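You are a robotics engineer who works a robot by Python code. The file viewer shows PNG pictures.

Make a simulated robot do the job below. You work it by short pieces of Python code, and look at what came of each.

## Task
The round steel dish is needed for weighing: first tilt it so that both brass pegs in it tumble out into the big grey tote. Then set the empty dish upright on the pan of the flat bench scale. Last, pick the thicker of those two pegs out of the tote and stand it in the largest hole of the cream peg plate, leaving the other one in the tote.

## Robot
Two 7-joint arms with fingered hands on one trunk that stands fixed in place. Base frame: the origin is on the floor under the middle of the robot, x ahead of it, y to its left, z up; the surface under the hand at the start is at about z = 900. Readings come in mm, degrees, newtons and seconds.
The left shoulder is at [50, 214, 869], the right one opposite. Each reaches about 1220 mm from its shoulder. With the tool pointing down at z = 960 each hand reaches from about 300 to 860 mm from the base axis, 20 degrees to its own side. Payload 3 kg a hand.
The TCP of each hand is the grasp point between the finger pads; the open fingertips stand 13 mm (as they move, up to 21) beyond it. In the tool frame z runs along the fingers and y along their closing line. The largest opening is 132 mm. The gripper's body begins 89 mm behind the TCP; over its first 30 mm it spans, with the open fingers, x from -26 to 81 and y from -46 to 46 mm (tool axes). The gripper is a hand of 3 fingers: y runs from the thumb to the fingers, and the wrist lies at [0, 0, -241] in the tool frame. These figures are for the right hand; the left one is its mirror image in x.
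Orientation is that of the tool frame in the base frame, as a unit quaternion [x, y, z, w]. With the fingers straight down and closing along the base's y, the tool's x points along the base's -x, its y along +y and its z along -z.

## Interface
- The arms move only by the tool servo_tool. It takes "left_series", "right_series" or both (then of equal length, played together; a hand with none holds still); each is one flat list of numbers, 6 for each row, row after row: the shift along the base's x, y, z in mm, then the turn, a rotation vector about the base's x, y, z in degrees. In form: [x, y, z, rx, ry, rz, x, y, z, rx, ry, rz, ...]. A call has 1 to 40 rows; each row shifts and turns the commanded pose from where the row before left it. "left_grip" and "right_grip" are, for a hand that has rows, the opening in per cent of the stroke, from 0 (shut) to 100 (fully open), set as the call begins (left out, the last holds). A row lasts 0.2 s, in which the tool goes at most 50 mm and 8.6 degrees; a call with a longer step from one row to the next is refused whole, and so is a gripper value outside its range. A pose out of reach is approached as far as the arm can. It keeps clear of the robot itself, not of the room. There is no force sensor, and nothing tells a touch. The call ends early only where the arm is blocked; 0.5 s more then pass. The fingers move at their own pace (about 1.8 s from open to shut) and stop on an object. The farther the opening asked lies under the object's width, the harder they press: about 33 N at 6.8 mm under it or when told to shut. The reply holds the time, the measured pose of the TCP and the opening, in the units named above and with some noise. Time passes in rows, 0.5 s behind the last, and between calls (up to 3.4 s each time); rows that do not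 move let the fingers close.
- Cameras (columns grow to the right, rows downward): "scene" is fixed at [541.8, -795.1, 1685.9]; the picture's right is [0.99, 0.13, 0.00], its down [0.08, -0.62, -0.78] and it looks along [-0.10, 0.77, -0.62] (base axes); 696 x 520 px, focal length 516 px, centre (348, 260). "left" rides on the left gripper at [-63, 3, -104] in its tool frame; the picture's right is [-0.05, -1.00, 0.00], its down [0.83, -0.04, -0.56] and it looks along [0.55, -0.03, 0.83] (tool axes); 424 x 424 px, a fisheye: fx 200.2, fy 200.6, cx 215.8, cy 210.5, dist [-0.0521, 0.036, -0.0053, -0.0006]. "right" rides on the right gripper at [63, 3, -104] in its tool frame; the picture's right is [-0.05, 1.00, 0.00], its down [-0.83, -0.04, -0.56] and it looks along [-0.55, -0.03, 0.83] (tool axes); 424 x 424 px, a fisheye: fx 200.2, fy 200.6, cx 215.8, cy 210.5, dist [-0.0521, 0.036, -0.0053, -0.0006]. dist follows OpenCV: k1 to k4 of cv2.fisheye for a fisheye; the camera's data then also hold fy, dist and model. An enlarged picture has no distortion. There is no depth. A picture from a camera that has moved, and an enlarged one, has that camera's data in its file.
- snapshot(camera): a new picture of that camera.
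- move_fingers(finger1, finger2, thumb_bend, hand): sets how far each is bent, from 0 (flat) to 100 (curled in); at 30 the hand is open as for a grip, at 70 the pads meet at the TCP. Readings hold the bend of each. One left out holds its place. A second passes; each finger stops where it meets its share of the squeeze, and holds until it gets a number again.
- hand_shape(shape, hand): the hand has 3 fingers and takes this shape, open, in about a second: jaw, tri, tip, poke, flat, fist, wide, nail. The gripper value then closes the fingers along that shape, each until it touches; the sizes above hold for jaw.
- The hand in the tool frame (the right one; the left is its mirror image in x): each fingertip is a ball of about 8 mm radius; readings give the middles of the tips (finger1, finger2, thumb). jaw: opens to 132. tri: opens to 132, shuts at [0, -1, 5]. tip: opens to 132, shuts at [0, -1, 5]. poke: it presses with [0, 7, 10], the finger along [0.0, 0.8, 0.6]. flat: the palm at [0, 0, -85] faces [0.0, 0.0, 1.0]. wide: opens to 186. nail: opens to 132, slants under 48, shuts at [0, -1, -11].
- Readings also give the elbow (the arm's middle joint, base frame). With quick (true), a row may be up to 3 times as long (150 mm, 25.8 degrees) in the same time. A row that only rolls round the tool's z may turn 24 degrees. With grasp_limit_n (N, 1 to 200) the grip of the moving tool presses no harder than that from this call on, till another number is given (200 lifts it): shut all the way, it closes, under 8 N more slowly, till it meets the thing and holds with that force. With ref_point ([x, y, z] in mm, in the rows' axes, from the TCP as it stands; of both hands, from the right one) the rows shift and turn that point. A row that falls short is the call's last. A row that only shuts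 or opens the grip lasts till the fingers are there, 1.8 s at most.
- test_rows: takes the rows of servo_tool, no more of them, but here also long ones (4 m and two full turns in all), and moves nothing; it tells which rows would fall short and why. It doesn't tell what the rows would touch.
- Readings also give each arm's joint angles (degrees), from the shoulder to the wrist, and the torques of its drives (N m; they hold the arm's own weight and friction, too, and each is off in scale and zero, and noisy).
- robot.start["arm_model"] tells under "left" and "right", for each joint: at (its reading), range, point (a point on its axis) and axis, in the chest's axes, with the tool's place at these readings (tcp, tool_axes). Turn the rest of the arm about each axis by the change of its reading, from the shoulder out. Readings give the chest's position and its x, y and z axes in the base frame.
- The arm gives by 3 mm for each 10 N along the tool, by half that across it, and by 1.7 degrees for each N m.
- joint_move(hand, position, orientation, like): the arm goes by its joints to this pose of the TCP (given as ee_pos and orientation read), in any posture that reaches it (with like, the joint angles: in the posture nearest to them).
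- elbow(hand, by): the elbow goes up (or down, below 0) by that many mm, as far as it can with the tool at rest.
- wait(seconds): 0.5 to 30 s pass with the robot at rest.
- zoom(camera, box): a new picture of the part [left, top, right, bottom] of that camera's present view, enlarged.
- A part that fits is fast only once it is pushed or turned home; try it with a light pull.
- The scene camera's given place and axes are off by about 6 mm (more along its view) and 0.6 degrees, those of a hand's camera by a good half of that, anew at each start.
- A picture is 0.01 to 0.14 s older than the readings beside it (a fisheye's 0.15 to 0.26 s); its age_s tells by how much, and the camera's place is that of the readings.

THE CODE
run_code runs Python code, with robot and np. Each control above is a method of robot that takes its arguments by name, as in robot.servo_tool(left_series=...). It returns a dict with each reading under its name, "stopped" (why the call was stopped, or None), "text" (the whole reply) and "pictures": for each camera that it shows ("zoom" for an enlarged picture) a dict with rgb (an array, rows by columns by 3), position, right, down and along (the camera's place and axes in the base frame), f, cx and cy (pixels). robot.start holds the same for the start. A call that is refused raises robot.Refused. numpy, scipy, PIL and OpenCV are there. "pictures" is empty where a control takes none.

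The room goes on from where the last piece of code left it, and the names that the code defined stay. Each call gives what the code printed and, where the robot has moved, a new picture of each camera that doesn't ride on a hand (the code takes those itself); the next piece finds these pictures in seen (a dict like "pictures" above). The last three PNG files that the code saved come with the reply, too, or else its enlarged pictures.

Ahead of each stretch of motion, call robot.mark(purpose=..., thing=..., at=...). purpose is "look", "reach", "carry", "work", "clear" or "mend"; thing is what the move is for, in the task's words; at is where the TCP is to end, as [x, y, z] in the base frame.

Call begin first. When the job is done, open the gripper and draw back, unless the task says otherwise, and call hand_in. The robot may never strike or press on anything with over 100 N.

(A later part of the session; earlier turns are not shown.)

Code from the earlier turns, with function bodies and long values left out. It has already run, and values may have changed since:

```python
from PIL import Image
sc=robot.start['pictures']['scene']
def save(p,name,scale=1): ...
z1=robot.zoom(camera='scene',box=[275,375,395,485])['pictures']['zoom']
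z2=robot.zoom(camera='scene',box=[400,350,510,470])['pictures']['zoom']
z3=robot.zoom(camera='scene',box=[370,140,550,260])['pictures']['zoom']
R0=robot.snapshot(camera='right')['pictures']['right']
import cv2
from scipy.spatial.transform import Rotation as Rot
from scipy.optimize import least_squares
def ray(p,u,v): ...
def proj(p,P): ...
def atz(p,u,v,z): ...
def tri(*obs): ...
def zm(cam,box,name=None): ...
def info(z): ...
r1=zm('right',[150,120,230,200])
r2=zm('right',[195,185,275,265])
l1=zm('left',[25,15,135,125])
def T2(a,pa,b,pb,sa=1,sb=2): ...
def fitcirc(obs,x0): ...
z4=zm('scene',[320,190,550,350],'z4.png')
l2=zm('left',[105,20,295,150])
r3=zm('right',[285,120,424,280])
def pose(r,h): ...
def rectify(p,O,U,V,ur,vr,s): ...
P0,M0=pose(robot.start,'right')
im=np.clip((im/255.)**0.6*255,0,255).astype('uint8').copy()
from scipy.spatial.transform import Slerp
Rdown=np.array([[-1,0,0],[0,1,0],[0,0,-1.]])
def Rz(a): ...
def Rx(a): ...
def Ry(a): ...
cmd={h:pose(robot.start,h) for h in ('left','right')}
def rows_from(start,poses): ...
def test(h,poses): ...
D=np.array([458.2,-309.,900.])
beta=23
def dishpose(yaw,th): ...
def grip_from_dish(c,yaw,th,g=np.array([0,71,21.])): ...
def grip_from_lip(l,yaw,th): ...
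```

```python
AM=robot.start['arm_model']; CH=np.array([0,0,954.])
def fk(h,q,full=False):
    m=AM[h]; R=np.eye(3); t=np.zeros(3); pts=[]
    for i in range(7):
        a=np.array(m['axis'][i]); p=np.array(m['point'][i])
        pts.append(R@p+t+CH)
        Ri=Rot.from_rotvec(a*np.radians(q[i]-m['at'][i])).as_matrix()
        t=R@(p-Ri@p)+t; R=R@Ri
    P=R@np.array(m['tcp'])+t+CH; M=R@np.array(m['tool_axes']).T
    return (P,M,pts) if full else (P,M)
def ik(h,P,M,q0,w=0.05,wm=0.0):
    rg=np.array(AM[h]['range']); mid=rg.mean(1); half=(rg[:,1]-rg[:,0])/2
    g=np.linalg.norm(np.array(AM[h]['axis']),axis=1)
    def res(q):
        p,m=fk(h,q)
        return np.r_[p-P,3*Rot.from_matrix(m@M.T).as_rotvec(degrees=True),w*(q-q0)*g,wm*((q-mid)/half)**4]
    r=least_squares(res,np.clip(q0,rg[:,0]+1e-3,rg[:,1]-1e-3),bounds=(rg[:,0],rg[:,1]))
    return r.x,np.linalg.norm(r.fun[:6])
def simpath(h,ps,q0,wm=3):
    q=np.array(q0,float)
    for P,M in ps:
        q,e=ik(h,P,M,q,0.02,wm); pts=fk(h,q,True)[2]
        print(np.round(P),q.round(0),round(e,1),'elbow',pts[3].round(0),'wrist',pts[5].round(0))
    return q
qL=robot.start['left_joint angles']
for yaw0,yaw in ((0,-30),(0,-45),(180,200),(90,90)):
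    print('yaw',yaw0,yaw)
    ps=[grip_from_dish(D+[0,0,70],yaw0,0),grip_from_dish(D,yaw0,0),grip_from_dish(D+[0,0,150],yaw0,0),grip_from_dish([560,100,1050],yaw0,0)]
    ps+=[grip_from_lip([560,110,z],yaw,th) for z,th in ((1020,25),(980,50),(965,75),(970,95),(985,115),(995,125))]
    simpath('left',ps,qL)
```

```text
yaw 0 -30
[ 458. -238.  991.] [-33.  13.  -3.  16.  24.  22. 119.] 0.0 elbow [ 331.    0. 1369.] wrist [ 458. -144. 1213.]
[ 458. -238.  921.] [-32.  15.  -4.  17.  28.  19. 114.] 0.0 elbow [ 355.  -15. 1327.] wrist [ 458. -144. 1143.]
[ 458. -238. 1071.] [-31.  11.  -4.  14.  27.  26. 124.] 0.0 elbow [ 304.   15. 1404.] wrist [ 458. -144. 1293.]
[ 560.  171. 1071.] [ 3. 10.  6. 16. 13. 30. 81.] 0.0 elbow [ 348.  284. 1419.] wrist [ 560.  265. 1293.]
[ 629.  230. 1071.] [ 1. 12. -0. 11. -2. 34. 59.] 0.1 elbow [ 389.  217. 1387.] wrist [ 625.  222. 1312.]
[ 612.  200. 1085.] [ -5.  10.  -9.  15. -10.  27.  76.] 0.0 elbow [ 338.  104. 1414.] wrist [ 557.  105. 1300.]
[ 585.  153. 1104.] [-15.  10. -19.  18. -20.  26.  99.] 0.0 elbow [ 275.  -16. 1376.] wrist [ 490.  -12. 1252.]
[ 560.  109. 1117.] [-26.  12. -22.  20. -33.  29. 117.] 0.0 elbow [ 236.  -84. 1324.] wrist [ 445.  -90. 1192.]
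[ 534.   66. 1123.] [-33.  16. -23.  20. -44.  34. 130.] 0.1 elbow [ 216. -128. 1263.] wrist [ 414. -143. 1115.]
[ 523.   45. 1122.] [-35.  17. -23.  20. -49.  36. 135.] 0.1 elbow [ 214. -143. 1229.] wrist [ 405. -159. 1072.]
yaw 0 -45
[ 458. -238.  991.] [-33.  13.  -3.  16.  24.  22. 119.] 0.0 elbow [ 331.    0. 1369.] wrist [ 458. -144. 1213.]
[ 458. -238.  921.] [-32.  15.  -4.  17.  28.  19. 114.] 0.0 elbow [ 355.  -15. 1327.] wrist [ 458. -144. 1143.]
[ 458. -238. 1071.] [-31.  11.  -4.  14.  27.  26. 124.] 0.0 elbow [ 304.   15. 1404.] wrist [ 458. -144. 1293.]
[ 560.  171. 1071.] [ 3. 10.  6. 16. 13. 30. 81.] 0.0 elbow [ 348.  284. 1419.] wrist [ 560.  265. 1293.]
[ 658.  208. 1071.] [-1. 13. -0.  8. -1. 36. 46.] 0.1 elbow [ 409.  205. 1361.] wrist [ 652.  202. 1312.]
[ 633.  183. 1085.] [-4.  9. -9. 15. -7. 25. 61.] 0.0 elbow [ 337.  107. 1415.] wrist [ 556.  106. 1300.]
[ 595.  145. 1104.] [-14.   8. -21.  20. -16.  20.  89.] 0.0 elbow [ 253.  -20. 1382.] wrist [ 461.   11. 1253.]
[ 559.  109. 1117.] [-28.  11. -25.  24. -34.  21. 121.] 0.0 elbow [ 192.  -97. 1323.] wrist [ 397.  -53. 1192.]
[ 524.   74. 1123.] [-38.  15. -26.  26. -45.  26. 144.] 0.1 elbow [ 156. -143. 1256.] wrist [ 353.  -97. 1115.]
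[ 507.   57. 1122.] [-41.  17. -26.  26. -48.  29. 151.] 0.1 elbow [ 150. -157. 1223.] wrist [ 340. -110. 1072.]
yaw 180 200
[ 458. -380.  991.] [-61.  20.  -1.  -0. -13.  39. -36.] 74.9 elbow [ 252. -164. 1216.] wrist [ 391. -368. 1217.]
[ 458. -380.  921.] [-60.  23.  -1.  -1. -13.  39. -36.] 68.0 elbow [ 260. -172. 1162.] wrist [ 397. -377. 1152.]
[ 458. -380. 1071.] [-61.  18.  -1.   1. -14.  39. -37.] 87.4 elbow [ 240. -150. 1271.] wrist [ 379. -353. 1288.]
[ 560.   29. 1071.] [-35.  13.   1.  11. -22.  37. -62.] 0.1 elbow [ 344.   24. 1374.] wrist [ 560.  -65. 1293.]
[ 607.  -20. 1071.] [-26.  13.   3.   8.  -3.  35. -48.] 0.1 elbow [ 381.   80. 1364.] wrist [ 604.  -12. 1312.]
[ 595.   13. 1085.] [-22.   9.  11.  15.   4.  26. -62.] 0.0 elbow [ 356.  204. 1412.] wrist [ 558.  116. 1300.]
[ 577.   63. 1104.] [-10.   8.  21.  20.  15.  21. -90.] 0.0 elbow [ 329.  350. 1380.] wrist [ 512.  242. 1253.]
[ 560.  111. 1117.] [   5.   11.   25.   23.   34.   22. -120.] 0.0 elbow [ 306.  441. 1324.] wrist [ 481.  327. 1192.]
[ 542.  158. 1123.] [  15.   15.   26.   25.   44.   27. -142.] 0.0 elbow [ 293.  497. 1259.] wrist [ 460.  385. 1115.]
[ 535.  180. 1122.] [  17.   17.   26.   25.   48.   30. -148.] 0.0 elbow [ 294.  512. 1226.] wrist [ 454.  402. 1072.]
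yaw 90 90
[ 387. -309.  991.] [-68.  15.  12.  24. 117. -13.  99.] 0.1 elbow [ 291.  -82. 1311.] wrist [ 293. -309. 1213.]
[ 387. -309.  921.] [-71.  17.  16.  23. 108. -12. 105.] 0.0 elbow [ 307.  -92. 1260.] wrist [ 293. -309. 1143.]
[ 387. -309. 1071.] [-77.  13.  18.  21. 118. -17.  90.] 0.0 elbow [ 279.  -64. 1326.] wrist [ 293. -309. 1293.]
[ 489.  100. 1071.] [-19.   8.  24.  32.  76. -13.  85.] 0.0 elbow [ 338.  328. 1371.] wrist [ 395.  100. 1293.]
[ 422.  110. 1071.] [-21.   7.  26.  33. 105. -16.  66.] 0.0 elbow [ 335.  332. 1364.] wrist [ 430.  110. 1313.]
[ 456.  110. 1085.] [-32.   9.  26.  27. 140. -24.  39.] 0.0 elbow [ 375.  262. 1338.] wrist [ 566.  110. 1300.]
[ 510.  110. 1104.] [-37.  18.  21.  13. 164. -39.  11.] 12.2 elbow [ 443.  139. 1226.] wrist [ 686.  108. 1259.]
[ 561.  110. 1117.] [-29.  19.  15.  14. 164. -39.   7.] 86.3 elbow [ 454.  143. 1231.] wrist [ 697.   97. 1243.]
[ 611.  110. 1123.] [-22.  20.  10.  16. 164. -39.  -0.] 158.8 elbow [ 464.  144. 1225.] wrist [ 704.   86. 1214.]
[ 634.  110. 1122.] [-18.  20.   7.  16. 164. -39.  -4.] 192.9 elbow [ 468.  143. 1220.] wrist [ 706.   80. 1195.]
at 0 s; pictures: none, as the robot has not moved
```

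```python
last={'r':robot.start}
def ease(n):
    t=np.arange(1,n+1)/n; return 0.5*(t+ (3*t**2-2*t**3)) if n>2 else t
def line(a,b,n):
    s=Slerp([0,1],Rot.from_matrix([a[1],b[1]]))
    return [(a[0]+(np.array(b[0])-a[0])*t,s(min(t,1)).as_matrix()) for t in ease(n)]
def show(r,hs=('left','right')):
    print('t',r['t'],'stopped',r['stopped'])
    for h in hs:
        p,M=pose(r,h); 
        print(h,p,'err',(p-cmd[h][0]).round(1),Rot.from_matrix(M@cmd[h][1].T).as_rotvec(degrees=True).round(1),'w',r[h+'_width'],'q',r[h+'_joint angles'],'tips',r[h+'_fingertips'],'bend',r[h+'_bend'],'tq',r[h+'_joint torques'])
def go(left=None,right=None,**kw):
    a={}
    if left: a['left_series']=rows_from(cmd['left'],left)
    if right: a['right_series']=rows_from(cmd['right'],right)
    r=robot.servo_tool(**a,**kw)
    if left: cmd['left']=(np.array(left[-1][0],float),left[-1][1])
    if right: cmd['right']=(np.array(right[-1][0],float),right[-1][1])
    last['r']=r; show(r,[h for h,x in (('left',left),('right',right)) if x])
    if r['stopped']: print(r['text'])
    return r
yaw0=-10
G=grip_from_dish(D,yaw0,0)
pre=(G[0]-G[1][:,2]*65,G[1])
park=(np.array([335.,-450,1215]),Rz(-36)@cmd['right'][1])
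n=13
Lp=line(cmd['left'],pre,n); Rp=line(cmd['right'],park,9); Rp+= [Rp[-1]]*(n-9)
print(pre[0]); print(robot.test_rows(left_series=rows_from(cmd['left'],Lp),right_series=rows_from(cmd['right'],Rp))['text'])
robot.mark(purpose='reach',thing='round steel dish',at=[float(x) for x in G[0].round(0)])
r=go(left=Lp,right=Rp,left_grip=18)
L1=robot.snapshot(camera='left')['pictures']['left']; R1=robot.snapshot(camera='right')['pictures']['right']
save(L1,'L1.png',2); save(R1,'R1.png',2); z5=zm('scene',[260,320,420,490],'z5.png')
```

```text
[ 474.93925426 -214.06697163  980.83281547]
every row is in reach
left fingertips at the last pose, as now bent (base frame): [[498.0, -150.0, 946.0], [475.0, -146.0, 946.0], [463.0, -283.0, 1005.0]]
right fingertips at the last pose, as now bent (base frame): [[376.0, -388.0, 1210.0], [393.0, -404.0, 1210.0], [283.0, -505.0, 1211.0]]
t 3.1 stopped None
left [ 475.1 -213.7  979. ] err [ 0.2  0.4 -1.8] [-0.   0.1  0.3] w 22.3 q [-37.3, 8.6, 3.4, 22.4, 18.0, 18.8, 105.0] tips [[-12.5, 20.6, 6.1], [12.3, 20.2, 4.9], [-0.3, -20.9, 4.0]] bend [63.0, 63.0, 63.0] tq [-0.25, -15.93, -0.07, -5.76, 0.66, 0.18, -0.13]
right [ 334.5 -449.3 1215.9] err [-0.5  0.7  0.9] [-0.3 -0.1  0.1] w 131.8 q [19.6, -1.6, 10.5, 18.9, -22.1, 35.9, -72.1] tips [[12.2, 74.4, 5.5], [-11.9, 73.4, 5.2], [-0.2, -75.5, 4.5]] bend [30.0, 30.0, 30.0] tq [-0.01, -7.67, -4.67, -3.81, -0.15, -0.17, -0.21]
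at 3 s; pictures: scene, L1.png, R1.png, z5.png
```

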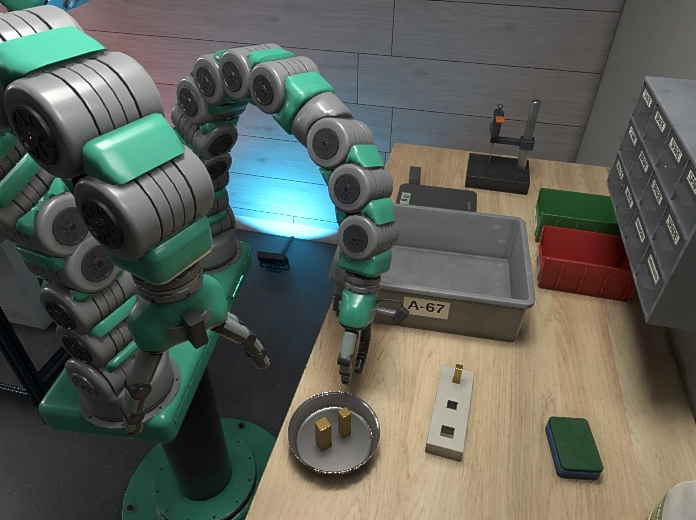

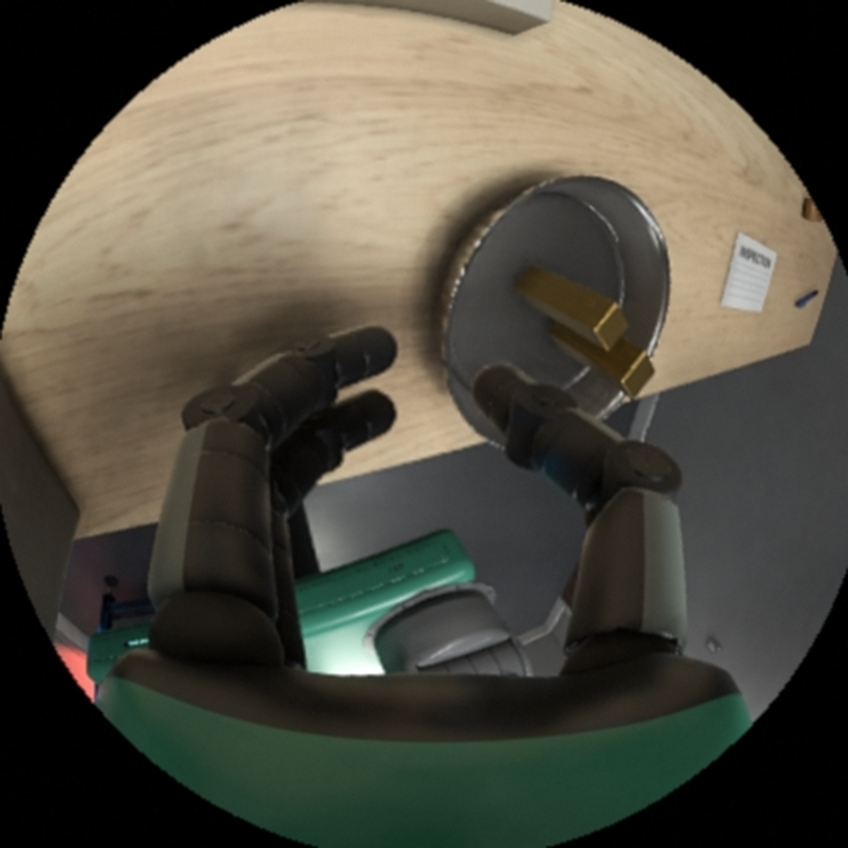

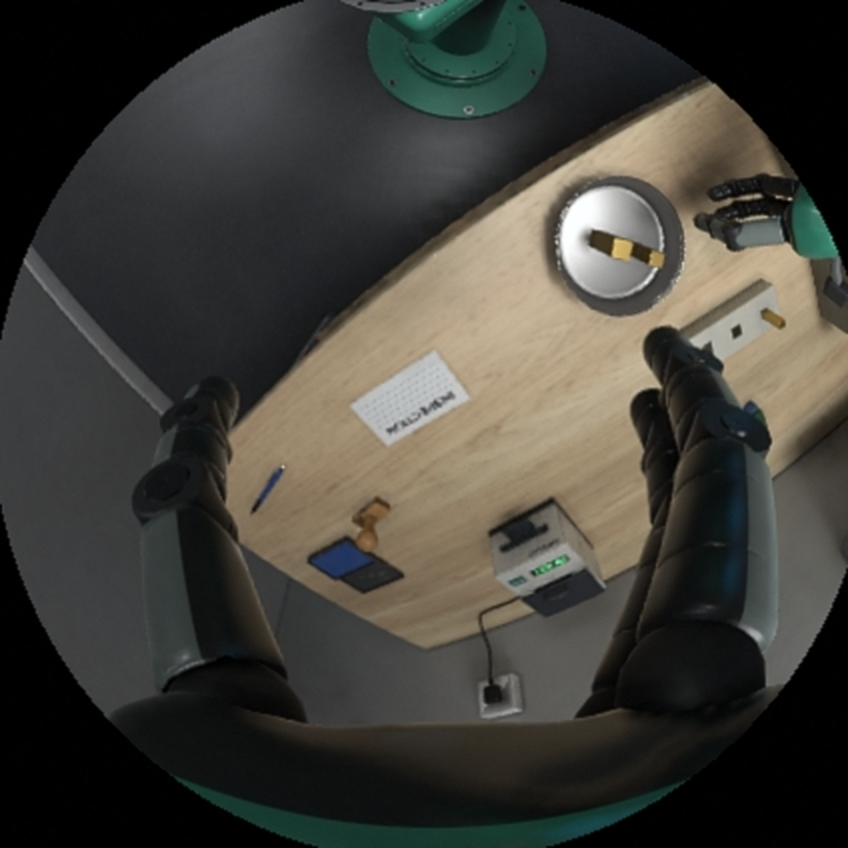

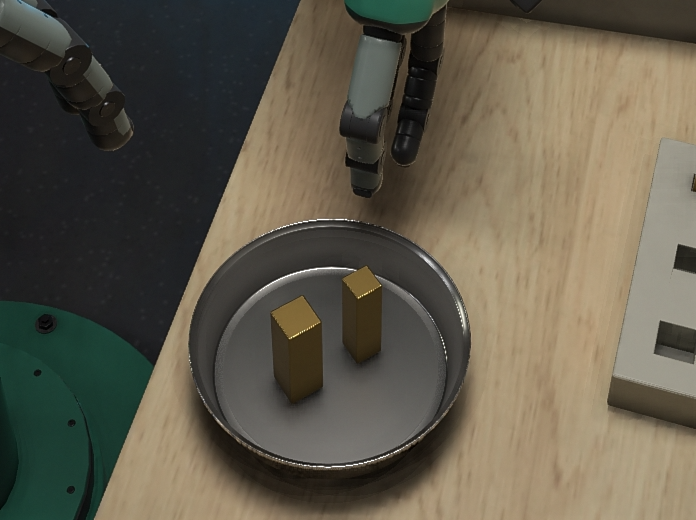

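```python
def profile(p,r,h,x=0,name='fing.png',yr=(-80,80),zr=(-95,45),s=6):
    P0,M0=pose(r,h)
    im=rectify(p,P0+M0[:,0]*x,M0[:,1],M0[:,2],yr,zr,s)
    im=np.clip((im/255.)**0.6*255,0,255).astype('uint8').copy()
    for y in range(-100,101,20): cv2.line(im,((y-yr[0])*s,0),((y-yr[0])*s,im.shape[0]),(255,255,0),1); cv2.putText(im,str(y),((y-yr[0])*s,12),0,0.4,(255,0,0))
    for z in range(-100,61,20): cv2.line(im,(0,(z-zr[0])*s),(im.shape[1],(z-zr[0])*s),(255,255,0),1); cv2.putText(im,str(z),(0,(z-zr[0])*s),0,0.4,(255,0,0))
    Image.fromarray(im).save(name)
r_1=last['r']
l3=zm('left',[90,140,350,330]); profile(l3,r_1,'left')
l4=zm('left',[205,80,345,230]); save(l4,'l4.png',2)
l5=zm('left',[150,140,290,250]); save(l5,'l5.png',2)
r4=zm('right',[270,75,410,170]);
P1,M1=pose(r_1,'left')
for t in r_1['left_fingertips']: print(proj(l5,P1+M1@np.array(t))*2, proj(z5,P1+M1@np.array(t)))
```

```text
[226.3485738  324.08538493] [413.54721053 142.21092046]
[235.41917654 518.4081889 ] [372.79176403 130.87099859]
[588.62045089 447.0481543 ] [374.84928609 166.27499455]
at 3 s; pictures: fing.png, l4.png, l5.png
```

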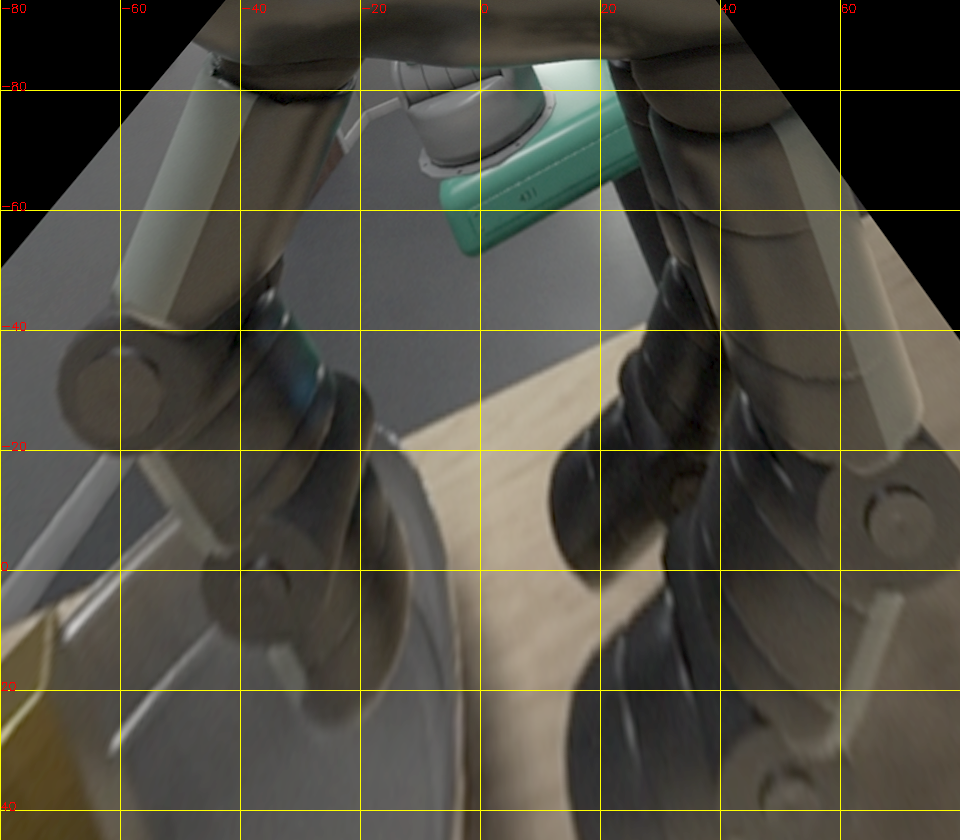

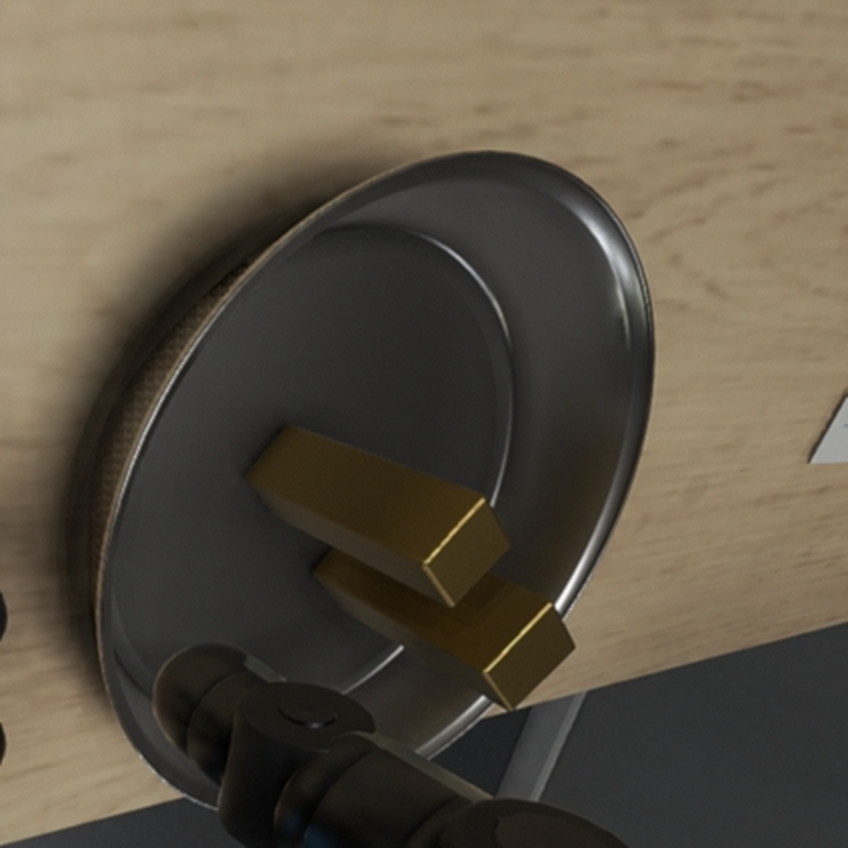

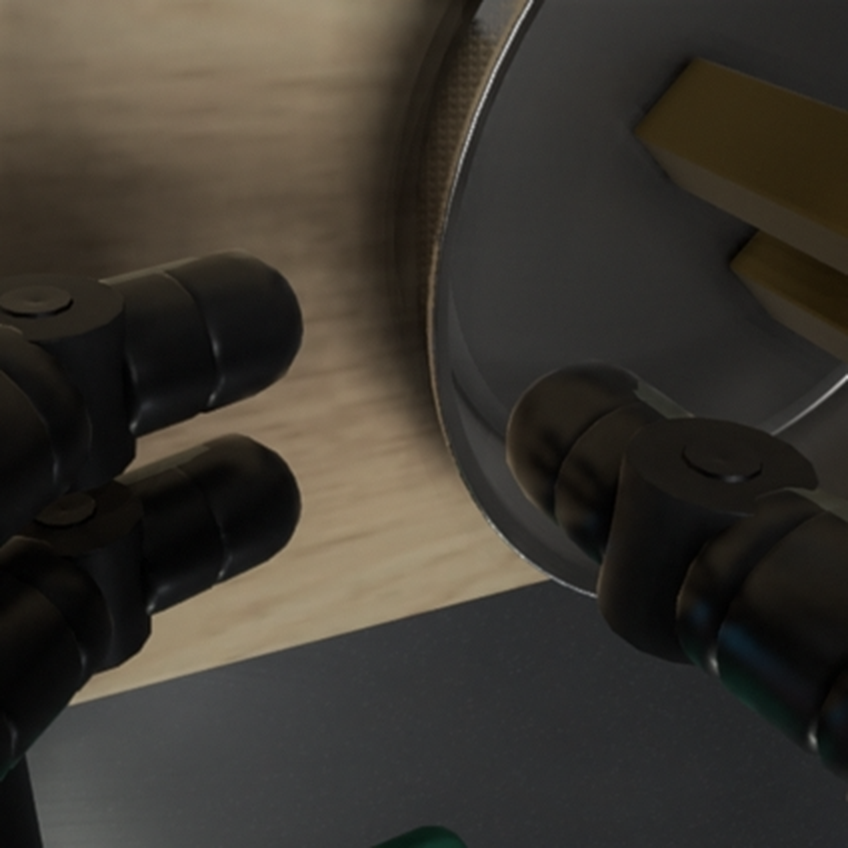

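```python
def gam(p,name,s=2,g=0.7,pts=None):
    im=np.clip((np.asarray(p['rgb'])/255.)**g*255,0,255).astype('uint8')
    im=cv2.resize(im,None,fx=s,fy=s,interpolation=cv2.INTER_CUBIC)
    if pts is not None:
        for P in pts:
            u,v=proj(p,P)*s; cv2.circle(im,(int(round(u*8)),int(round(v*8))),12,(255,0,0),-1,cv2.LINE_AA,3)
    Image.fromarray(im).save(name)
r4=zm('right',[270,80,380,170]); gam(r4,'r4.png')
r5=zm('right',[80,150,350,230]); gam(r5,'r5.png')
z6=zm('scene',[320,340,400,400]); gam(z6,'z6.png',1.5)
P,M=pose(r_1,'right')
for t in r_1['right_fingertips']: print(proj(r5,P+M@np.array(t))*2)
for t in r_1['left_fingertips']: print(proj(r4,P1+M1@np.array(t))*2, proj(z6,P1+M1@np.array(t))*1.5)
info(r4);info(r5);info(z6)
```

```text
[751.72182425 397.05693786]
[719.61648733 484.67284027]
[136.11210284 474.27885657]
[528.17066097 398.32786202] [540.4538977  344.34722434]
[522.20331587 332.22094904] [367.24002023 296.15165769]
[451.38490966 436.41045083] [375.98465204 446.62144626]
{'position': array([ 289.6, -405.6, 1317.6]), 'right': array([7.174e-01, 6.966e-01, 3.000e-04]), 'down': array([ 0.5777, -0.5952,  0.5586]), 'along': array([ 0.3893, -0.4005, -0.8295]), 'f': 369.4, 'cx': -104.8, 'cy': 460.5, 'age_s': 0.233} (424, 424, 3)
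{'position': array([ 289.6, -405.6, 1317.6]), 'right': array([7.174e-01, 6.966e-01, 3.000e-04]), 'down': array([ 0.5777, -0.5952,  0.5586]), 'along': array([ 0.3893, -0.4005, -0.8295]), 'f': 247.7, 'cx': 213.7, 'cy': 244.6, 'age_s': 0.233} (424, 424, 3)
{'position': array([ 541.8, -795.1, 1685.9]), 'right': array([0.992, 0.126, 0.   ]), 'down': array([ 0.0787, -0.6199, -0.7807]), 'along': array([-0.0984,  0.7745, -0.6249]), 'f': 4469.1, 'cx': 244.0, 'cy': -693.3, 'age_s': 0.034} (520, 696, 3)
at 3 s; pictures: r4.png, r5.png, z6.png
```

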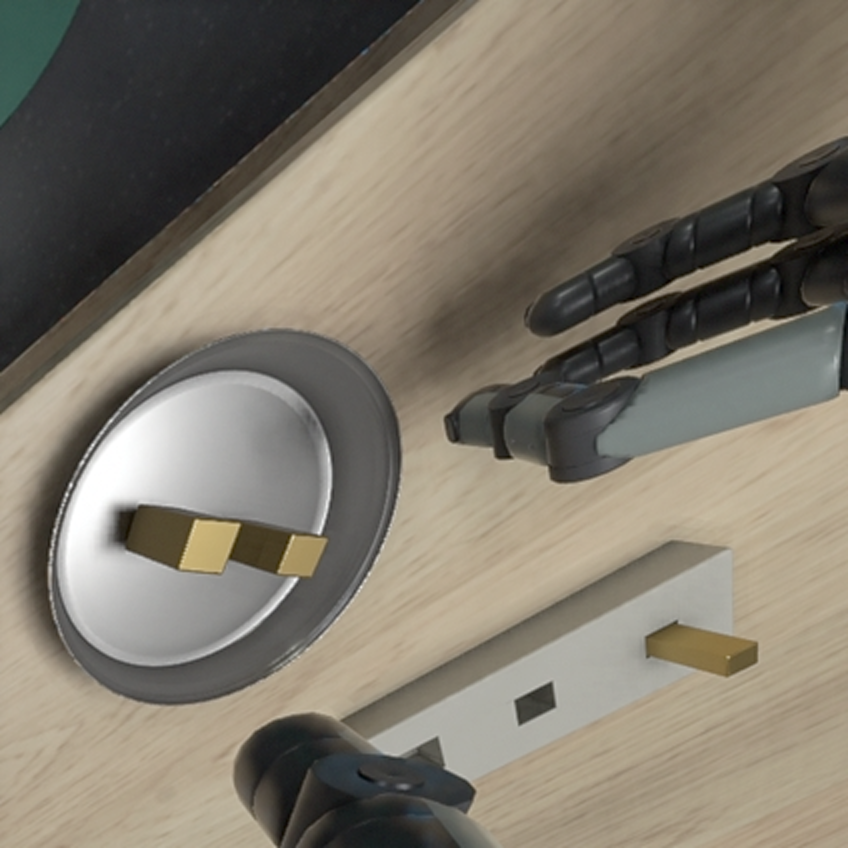

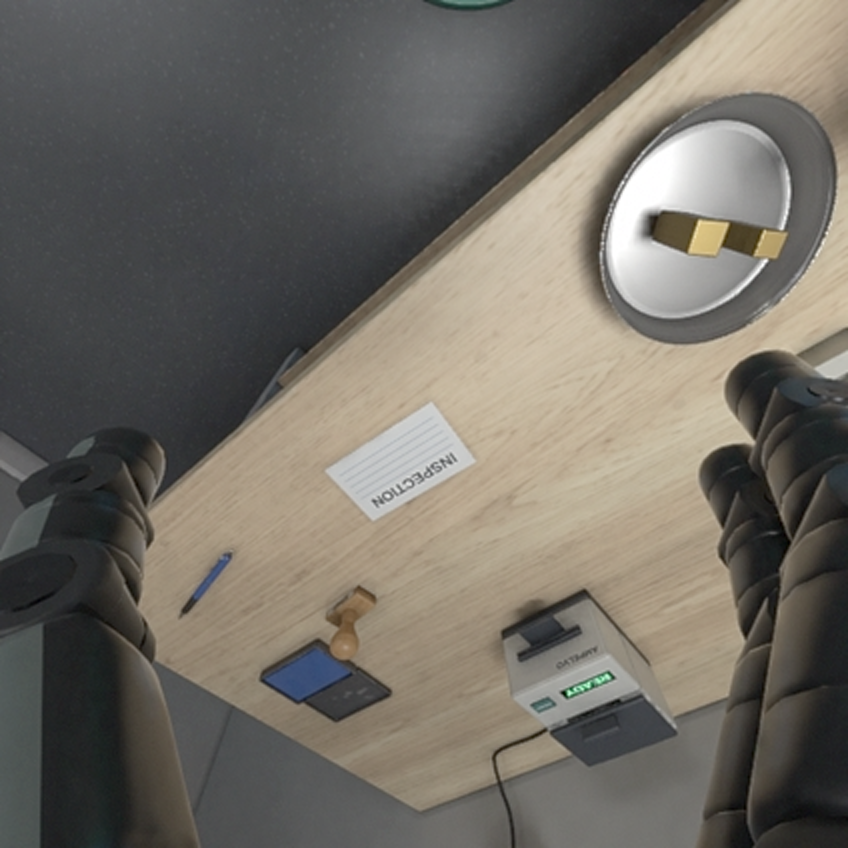

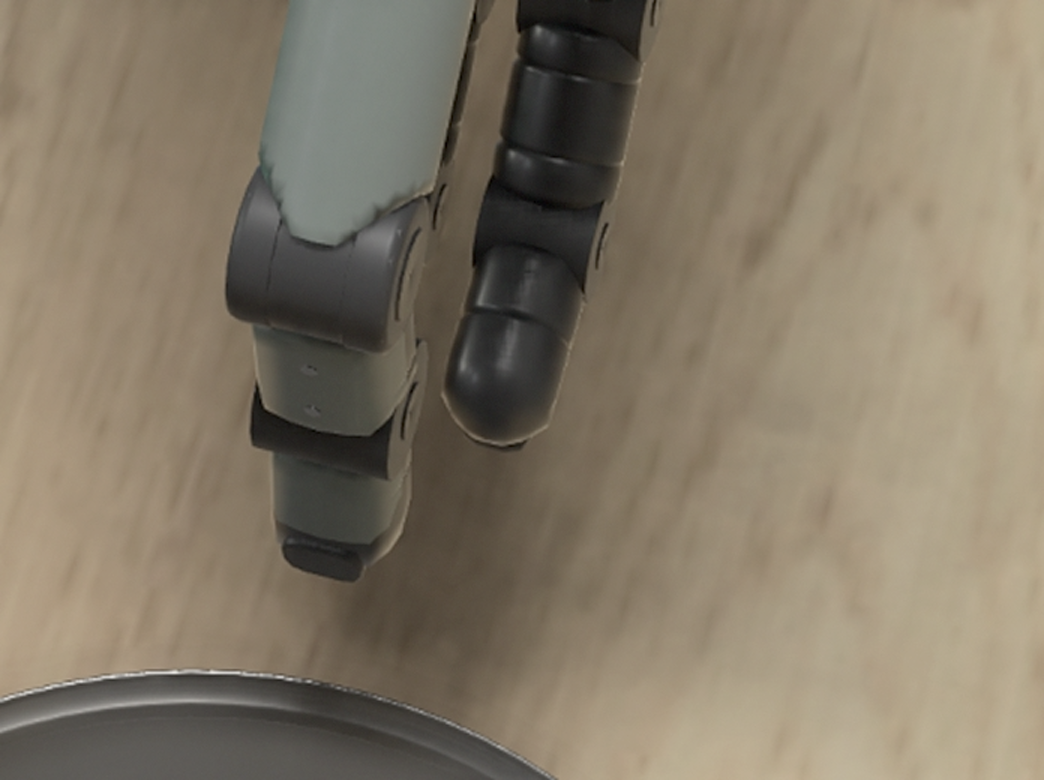

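```python
CAL={'scene':np.zeros(6),'left':np.zeros(6),'right':np.zeros(6)}
def corr(p,c,extra=None):
    A=np.array([p['right'],p['down'],p['along']],float).T
    U,_,Vt=np.linalg.svd(A); A=U@Vt
    c=np.array(c,float)+(0 if extra is None else extra)
    B=A@Rot.from_rotvec(np.radians(c[3:])).as_matrix()
    q=dict(p); q['position']=np.array(p['position'])+A@c[:3]; q['right'],q['down'],q['along']=B.T
    return q
PICS={'z1':(z1,'scene','s',1),'z2':(z2,'scene','s',1),'z3':(z3,'scene','s',1),'z4':(z4,'scene','s',1),'z6':(z6,'scene','s',1.5),
 'r1':(r1,'right','r0',2),'r2':(r2,'right','r0',2),'r3':(r3,'right','r0',2),'r4':(r4,'right','rp',2),'r5':(r5,'right','rp',2),
 'l1':(l1,'left','l0',2),'l2':(l2,'left','l0',2),'l4':(l4,'left','lp',2),'l5':(l5,'left','lp',2)}
OBS={
'bA':dict(z1=(253,224),r1=(344,447),r4=(194,519),l4=(511,710)),
'bB':dict(z1=(302,197),r1=(411,498),r4=(240,521),l4=(484,670)),
'bC':dict(z1=(330,236),r1=(365,560),r4=(222,573),l4=(551,604)),
'bD':dict(z1=(282,263),r1=(294,507),r4=(178,571),l4=(576,645)),
'sA':dict(z1=(363,170),r1=(491,573),r4=(291,534),l4=(452,606)),
'sB':dict(z1=(401,150),r1=(542,609),r4=(328,538),l4=(423,564)),
'sC':dict(z1=(424,181),r1=(502,655),r4=(312,576),l4=(483,497)),
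'sD':dict(z1=(387,201),r1=(453,616),r4=(277,574),l4=(511,545)),
'sB0':dict(r1=(560,514),l4=(246,474)),'sC0':dict(z1=(423,285),l4=(288,425)),'bB0':dict(r1=(444,410),l4=(313,571)),
'bA0':dict(z1=(258,324),r1=(385,364),r4=(137,506)),'bD0':dict(z1=(287,364),r1=(338,418),r4=(125,548)),
'p1':dict(z2=(294,66),r2=(728,311),r4=(732,548)),'p2':dict(z2=(433,97),r2=(700,480)),'p3':dict(z2=(384,443),r2=(102,480)),'p4':dict(z2=(225,402),r2=(95,309)),
'h1':dict(z2=(291,324),r2=(245,368),r4=(440,737)),'h2':dict(z2=(347,337),r2=(245,430)),'h3':dict(z2=(341,385),r2=(167,430)),'h4':dict(z2=(283,371),r2=(166,368)),
'm1':dict(z2=(317,215),r2=(440,375),r4=(553,681)),'m2':dict(z2=(360,225),r2=(437,424),r4=(555,707)),'m3':dict(z2=(355,261),r2=(373,424),r4=(518,726)),'m4':dict(z2=(311,251),r2=(375,375),r4=(514,700)),
'disp1':dict(z3=(157,233),l1=(505,657),r3=(721,535)),'disp2':dict(z3=(125,230),l1=(526,701),r3=(0,0)),'disp3':dict(z3=(150,277),l1=(592,658)),
'logo':dict(z3=(384,282),l1=(362,243)),'blk1':dict(z3=(155,130),l1=(303,686)),'blk2':dict(z3=(198,132),l1=(259,625)),'gb':dict(z3=(366,209),l1=(187,308)),
}
del OBS['disp1']['r3'],OBS['disp2']['r3']
Pr,Mr=pose(r_1,'right')
lt=[P1+M1@np.array(t) for t in ([-12.2,20.4,5.3],[12.2,20.4,5.3],[0,-21,4.2])]
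rt=[Pr+Mr@np.array(t) for t in ([12,74,5.2],[-12,74,5.2],[0,-75,4.4])]
KN=[(lt[0],'l5',(226,328),0.6),(lt[1],'l5',(231,504),0.6),(lt[2],'l5',(582,439),0.6),(lt[0],'z6',(501,388),0.7),(lt[2],'z6',(341,515),1.5),(lt[1],'r4',(546,320),1.0),
 (rt[0],'r5',(762,388),1.0),(rt[1],'r5',(729,473),1.0),(rt[2],'r5',(131,461),1.0)]
def BA(verbose=True):
    global CAL,PTS,EX
    names=list(OBS); ps=sorted({v[2] for v in PICS.values()}-{'s'})
    X0=[tri(*[(PICS[k][0],u/PICS[k][3],v/PICS[k][3]) for k,(u,v) in OBS[n].items()])[0] for n in names]
    def un(x):
        cal={c:x[6*i:6*i+6] for i,c in enumerate(('scene','left','right'))}
        ex={p:x[18+6*i:24+6*i] for i,p in enumerate(ps)}; ex['s']=np.zeros(6)
        return cal,ex,dict(zip(names,x[18+6*len(ps):].reshape(-1,3)))
    def res(x):
        cal,ex,pt=un(x); cs={k:corr(v[0],cal[v[1]],ex[v[2]]) for k,v in PICS.items()}; o=[]
        for n in names:
            for k,uv in OBS[n].items(): o+=list((proj(cs[k],pt[n])*PICS[k][3]-uv)/1.5)
        for P,k,uv,s in KN:
            d=np.linalg.norm(P-cs[k]['position']); o+=list((proj(cs[k],P)-np.array(uv)/PICS[k][3])*d/cs[k]['f']/s)
        o+=list(cal['scene']/[4,4,7,.45,.45,.45])+list(cal['left']/[2.5,2.5,3.5,.3,.3,.3])+list(cal['right']/[2.5,2.5,3.5,.3,.3,.3])
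        for p in ps: o+=list(ex[p]/[.5,.5,.5,.1,.1,.1])
        return np.array(o)
    r=least_squares(res,np.r_[np.zeros(18+6*len(ps)),np.ravel(X0)],loss='soft_l1',f_scale=2)
    CAL,EX,PTS=un(r.x)
    if verbose:
        print('rms',np.sqrt(np.mean(r.fun**2)),'max',np.abs(r.fun).max()); 
        for c in CAL: print(c,CAL[c].round(2))
        for n in names: print(n,PTS[n].round(1))
    return r
rb=BA()
def C(k): v=PICS[k]; return corr(v[0],CAL[v[1]],EX[v[2]])
print('rim',fitcirc([(C('z1'),[(343,78),(125,270),(562,265),(340,463),(200,121),(500,130),(190,407),(500,405)],1),(C('r1'),[(420,177),(127,450),(755,510),(460,782),(220,248),(660,290),(660,705),(220,680)],2),(C('l4'),[(490,151),(655,340),(100,600),(300,224),(130,470),(610,545),(140,765)],2)],[470,-270,940,70]))
print('floor',fitcirc([(C('z1'),[(345,153),(165,315),(524,305),(230,190),(470,200)],1),(C('r1'),[(440,204),(205,430),(705,470),(460,693),(280,265),(630,290),(630,630),(280,610)],2),(C('l4'),[(370,223),(460,258),(514,380),(500,490),(380,668)],2)],[470,-270,900,60]))
```

```text
rms 0.5586247449067521 max 3.5538132255899075
scene [ 0.47 -3.26  3.68  0.16  0.27  0.06]
left [ 1.05  0.75 -1.05 -0.21 -0.34 -0.19]
right [ 0.67  1.86  3.78 -0.26 -0.21 -0.36]
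bA [ 432.6 -319.1  974. ]
bB [ 446.8 -307.2  974. ]
bC [ 458.8 -321.3  974.5]
bD [ 444.6 -333.7  974.3]
sA [ 466.3 -294.   974.1]
sB [ 477.6 -284.5  974.2]
sC [ 487.2 -295.8  974.1]
sD [ 475.8 -305.3  974.4]
sB0 [ 477.8 -285.   913.9]
sC0 [ 487.1 -296.8  913.7]
bB0 [ 446.4 -307.6  913.7]
bA0 [ 432.6 -319.2  913.6]
bD0 [ 444.  -333.8  914.3]
p1 [ 642.2 -137.5  927.8]
p2 [ 701.  -146.8  927.1]
p3 [ 671.7 -314.6  928.8]
p4 [ 613.2 -304.7  928.6]
h1 [ 638.5 -268.   929.8]
h2 [ 659.7 -271.5  929.7]
h3 [ 656.4 -292.9  929.5]
h4 [ 635.  -289.3  929.5]
m1 [ 649.7 -215.9  929.4]
m2 [ 666.9 -218.6  928.8]
m3 [ 664.1 -236.   928.9]
m4 [ 646.9 -233.3  929.3]
disp1 [566.1 479.3 928. ]
disp2 [542.5 482.6 926.7]
disp3 [562.  421.6 925.9]
logo [727.6 442.2 922. ]
blk1 [560.4 625.4 934. ]
blk2 [592.5 624.7 934.1]
gb [723.5 568.5 907.3]
rim (array([ 460.9, -307.7,  942.9,   75.3]), array([-0.2,  0.1,  0.4,  0.5,  2.1,  1.1, -0.4,  1.3, -0.4, -0.4, -0.3,
       -0.5, -0.4, -1.9, -1.9,  0.2, -0.2, -0.7,  0.1,  0.6, -0.3,  0.1,
        1. ]))
floor (array([ 461. , -308. ,  913.5,   63.1]), array([ 0.4,  0.4,  0.3,  1.1, -0.7,  0.1, -0.1, -0. ,  0.3, -0.6, -0.4,
       -1. ,  0.1,  0.7,  0. ,  0. ,  0.1, -0.6]))
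at 3 s; pictures: none, as the robot has not moved
```

```python
from scipy.ndimage import gaussian_filter
def gray(im): return im.astype(float).mean(2)
def sweep(a,b,xr,yr,zs,s=1.5):
    out=[]
    for z in zs:
        A=gray(rectify(a,[0,0,z],[1,0,0],[0,1,0],xr,yr,s));B=gray(rectify(b,[0,0,z],[1,0,0],[0,1,0],xr,yr,s))
        f=lambda I:(gaussian_filter(I,1.2)-gaussian_filter(I,6))[8:-8,8:-8]
        A,B=f(A),f(B); out.append((A*B).sum()/np.sqrt((A*A).sum()*(B*B).sum()))
    i=int(np.argmax(out)); return zs[i],round(out[i],2)
def boxfor(p,pts,m=3):
    q=proj(p,np.array(pts,float)); return [float(x) for x in (q[:,0].min()-m,q[:,1].min()-m,q[:,0].max()+m,q[:,1].max()+m)]
def zoomat(cam,full,pts,ex=None):
    b=boxfor(full,pts); H,W=full['rgb'].shape[:2]
    b=[max(0,b[0]),max(0,b[1]),min(W,b[2]),min(H,b[3])]
    return corr(zm(cam,[int(round(x)) for x in b]),CAL[cam],ex)
zs=np.arange(890,925,0.5)
for xr,yr in (((540,600),(-300,-220)),((530,590),(-230,-170)),((480,580),(-450,-390))):
    pts=[[x,y,905] for x in xr for y in yr]
    a=zoomat('scene',sc,pts); b=zoomat('left',L1,pts,EX['lp']); c=zoomat('right',R1,pts,EX['rp'])
    print(xr,yr,sweep(a,b,xr,yr,zs),sweep(a,c,xr,yr,zs),sweep(b,c,xr,yr,zs),sweep(a,C('r2'),xr,yr,zs))
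cl=corr(L1,CAL['left'],EX['lp']); cr=corr(R0,CAL['right'],EX['r0'])
for a,b,c in (((431,402),(217,329),(722,307)),((476,462),(226,377),(739,232)),((374,521),(163,380),(778,253)),((325,470),(151,336),(765,312))):
    print(tri((C('r5'),a[0]/2,a[1]/2),(cr,b[0]/2,b[1]/2),(cl,c[0]/2,c[1]/2)))
l6=zm('left',[205,100,265,220]); gam(l6,'l6.png',2,0.5)
z7=zm('scene',[290,440,380,490]); gam(z7,'z7.png',1.5,0.5)
gam(l4,'l4g.png',2,0.5)
```

```text
(540, 600) (-300, -220) (np.float64(902.5), np.float64(0.57)) (np.float64(900.0), np.float64(0.18)) (np.float64(900.0), np.float64(0.35)) (np.float64(901.5), np.float64(0.15))
(530, 590) (-230, -170) (np.float64(904.0), np.float64(0.53)) (np.float64(920.5), np.float64(0.18)) (np.float64(899.0), np.float64(0.27)) (np.float64(923.5), np.float64(0.14))
code12:9: RuntimeWarning: invalid value encountered in scalar divide
  A,B=f(A),f(B); out.append((A*B).sum()/np.sqrt((A*A).sum()*(B*B).sum()))
(480, 580) (-450, -390) (np.float64(893.0), np.float64(0.08)) (np.float64(901.0), np.float64(0.11)) (np.float64(901.5), np.float64(0.2)) (np.float64(890.0), np.float64(nan))
(array([ 422.4, -539. ,  905.2]), [1.2, 1.5, 0.6])
(array([ 497. , -554.9,  903.5]), [1.0, 0.4, 0.8])
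(array([ 473.9, -677.8,  905.1]), [0.7, 0.5, 0.8])
(array([ 399.4, -662. ,  908.2]), [1.5, 1.7, 1.8])
at 3 s; pictures: l6.png, z7.png, l4g.png
```

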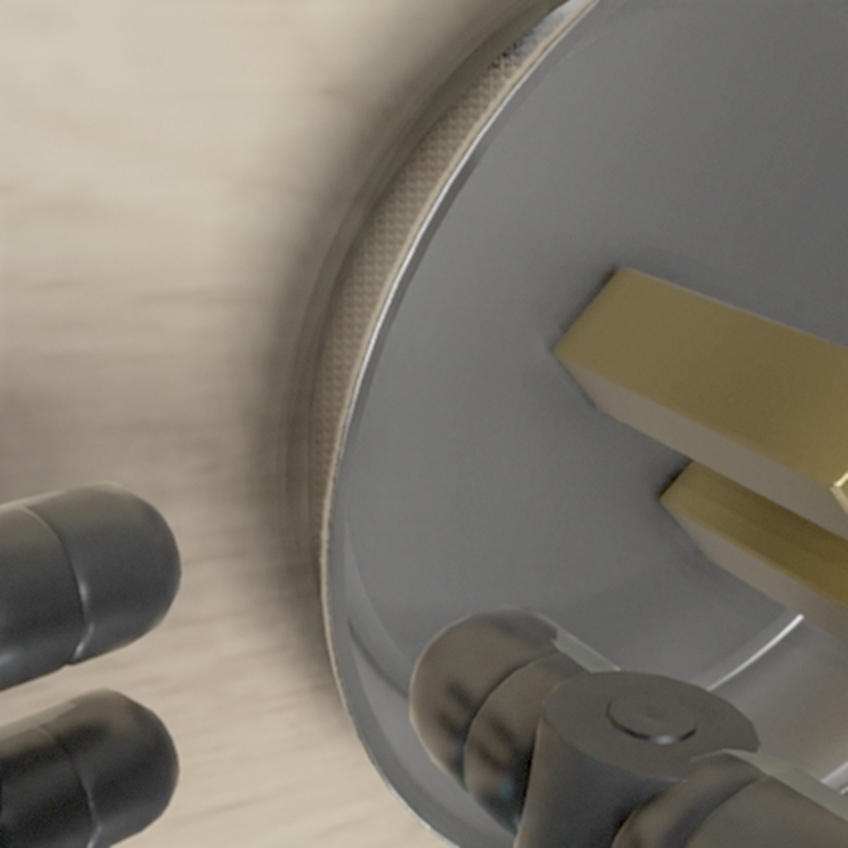

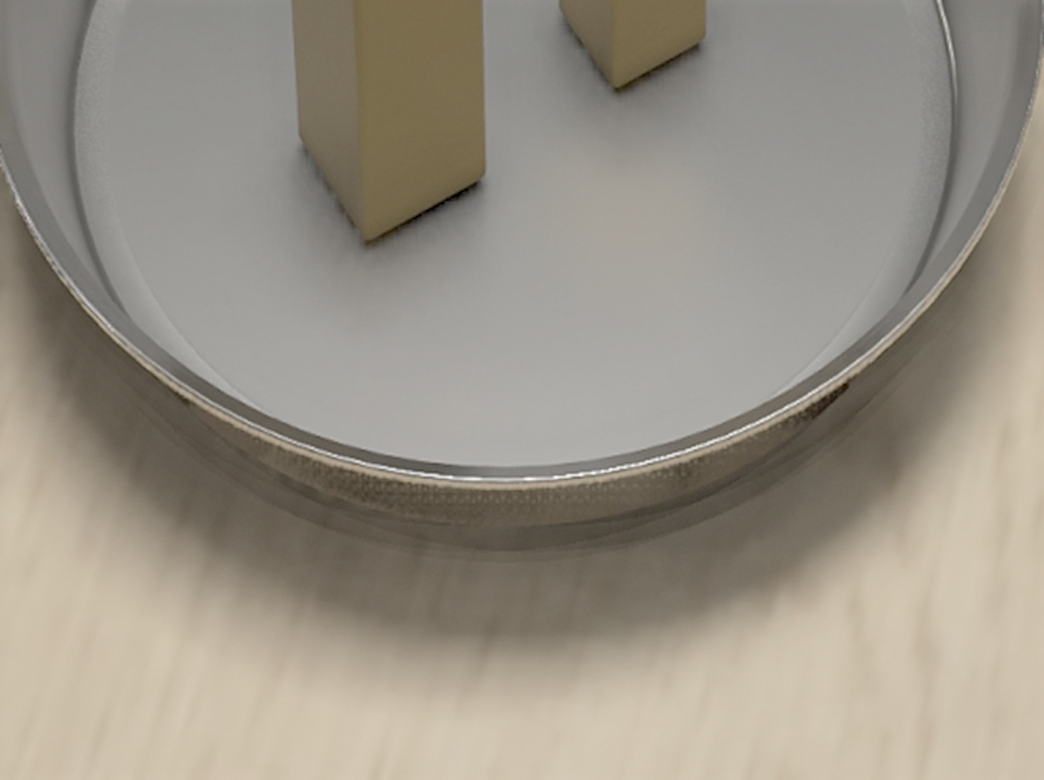

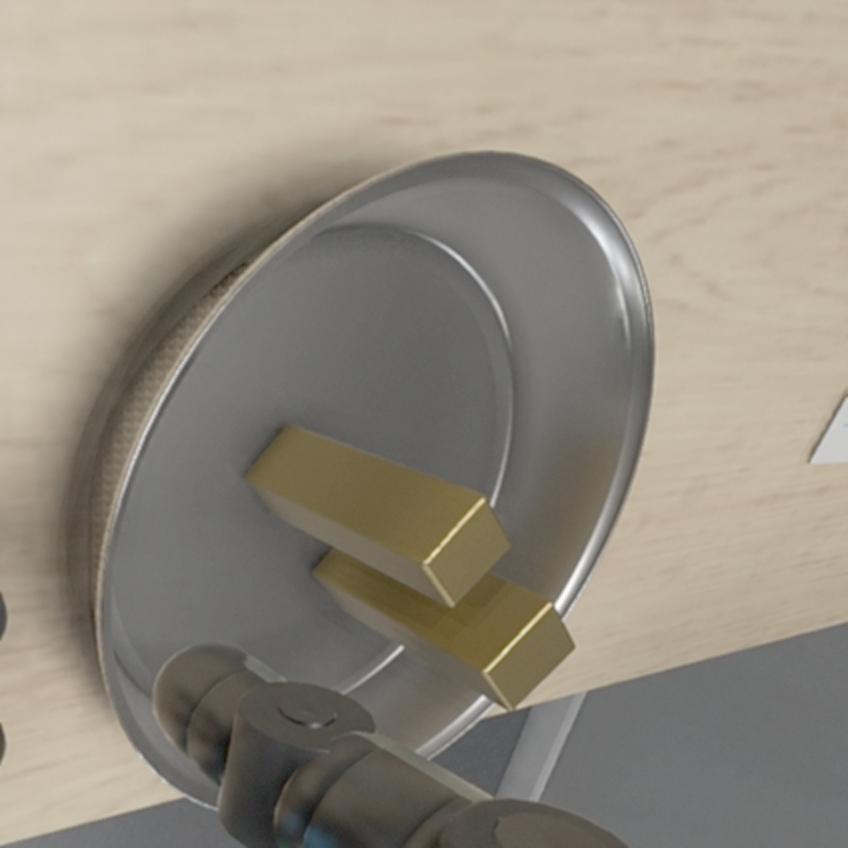

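```python
D=np.array([461.,-307.8,901.])
u=Rz(yaw0)@np.array([0,1.,0]); ez=np.array([0,0,1.])
def gpose(rr,z,b): return (np.array([D[0],D[1],0])+u*rr+ez*z, Rz(yaw0)@Rx(-b)@Rdown)
path=[gpose(91,973,28),gpose(85,963,35),gpose(80,953.5,39),gpose(76.5,944,40),gpose(73.2,935,40),gpose(71,929,40),gpose(70,926,40)]
robot.mark(purpose='reach',thing='round steel dish',at=[float(x) for x in path[-1][0].round(0)])
r=go(left=path,left_grip=10)
def hz(cam,box,name,g=0.6):
    z=corr(zm(cam,box),CAL[cam]); gam(z,name,2 if cam!='scene' else 1.3,g); return z
a=hz('left',[130,110,330,290],'a.png'); b=hz('right',[270,80,380,170],'b.png'); c=hz('scene',[280,350,400,485],'c.png',0.8)
```

```text
t 4.8 stopped None
left [ 473.2 -238.7  926.5] err [0.  0.2 0.5] [-0.3 -0.2  0.1] w 12.5 q [-40.9, 9.5, 16.7, 25.4, 17.2, 12.6, 88.2] tips [[-12.1, 13.5, 5.1], [11.9, 14.3, 4.8], [-0.4, -16.1, 5.3]] bend [67.0, 67.0, 67.0] tq [0.15, -17.47, -3.22, -4.48, 0.85, 0.02, -0.05]
at 5 s; pictures: scene, a.png, b.png, c.png
```

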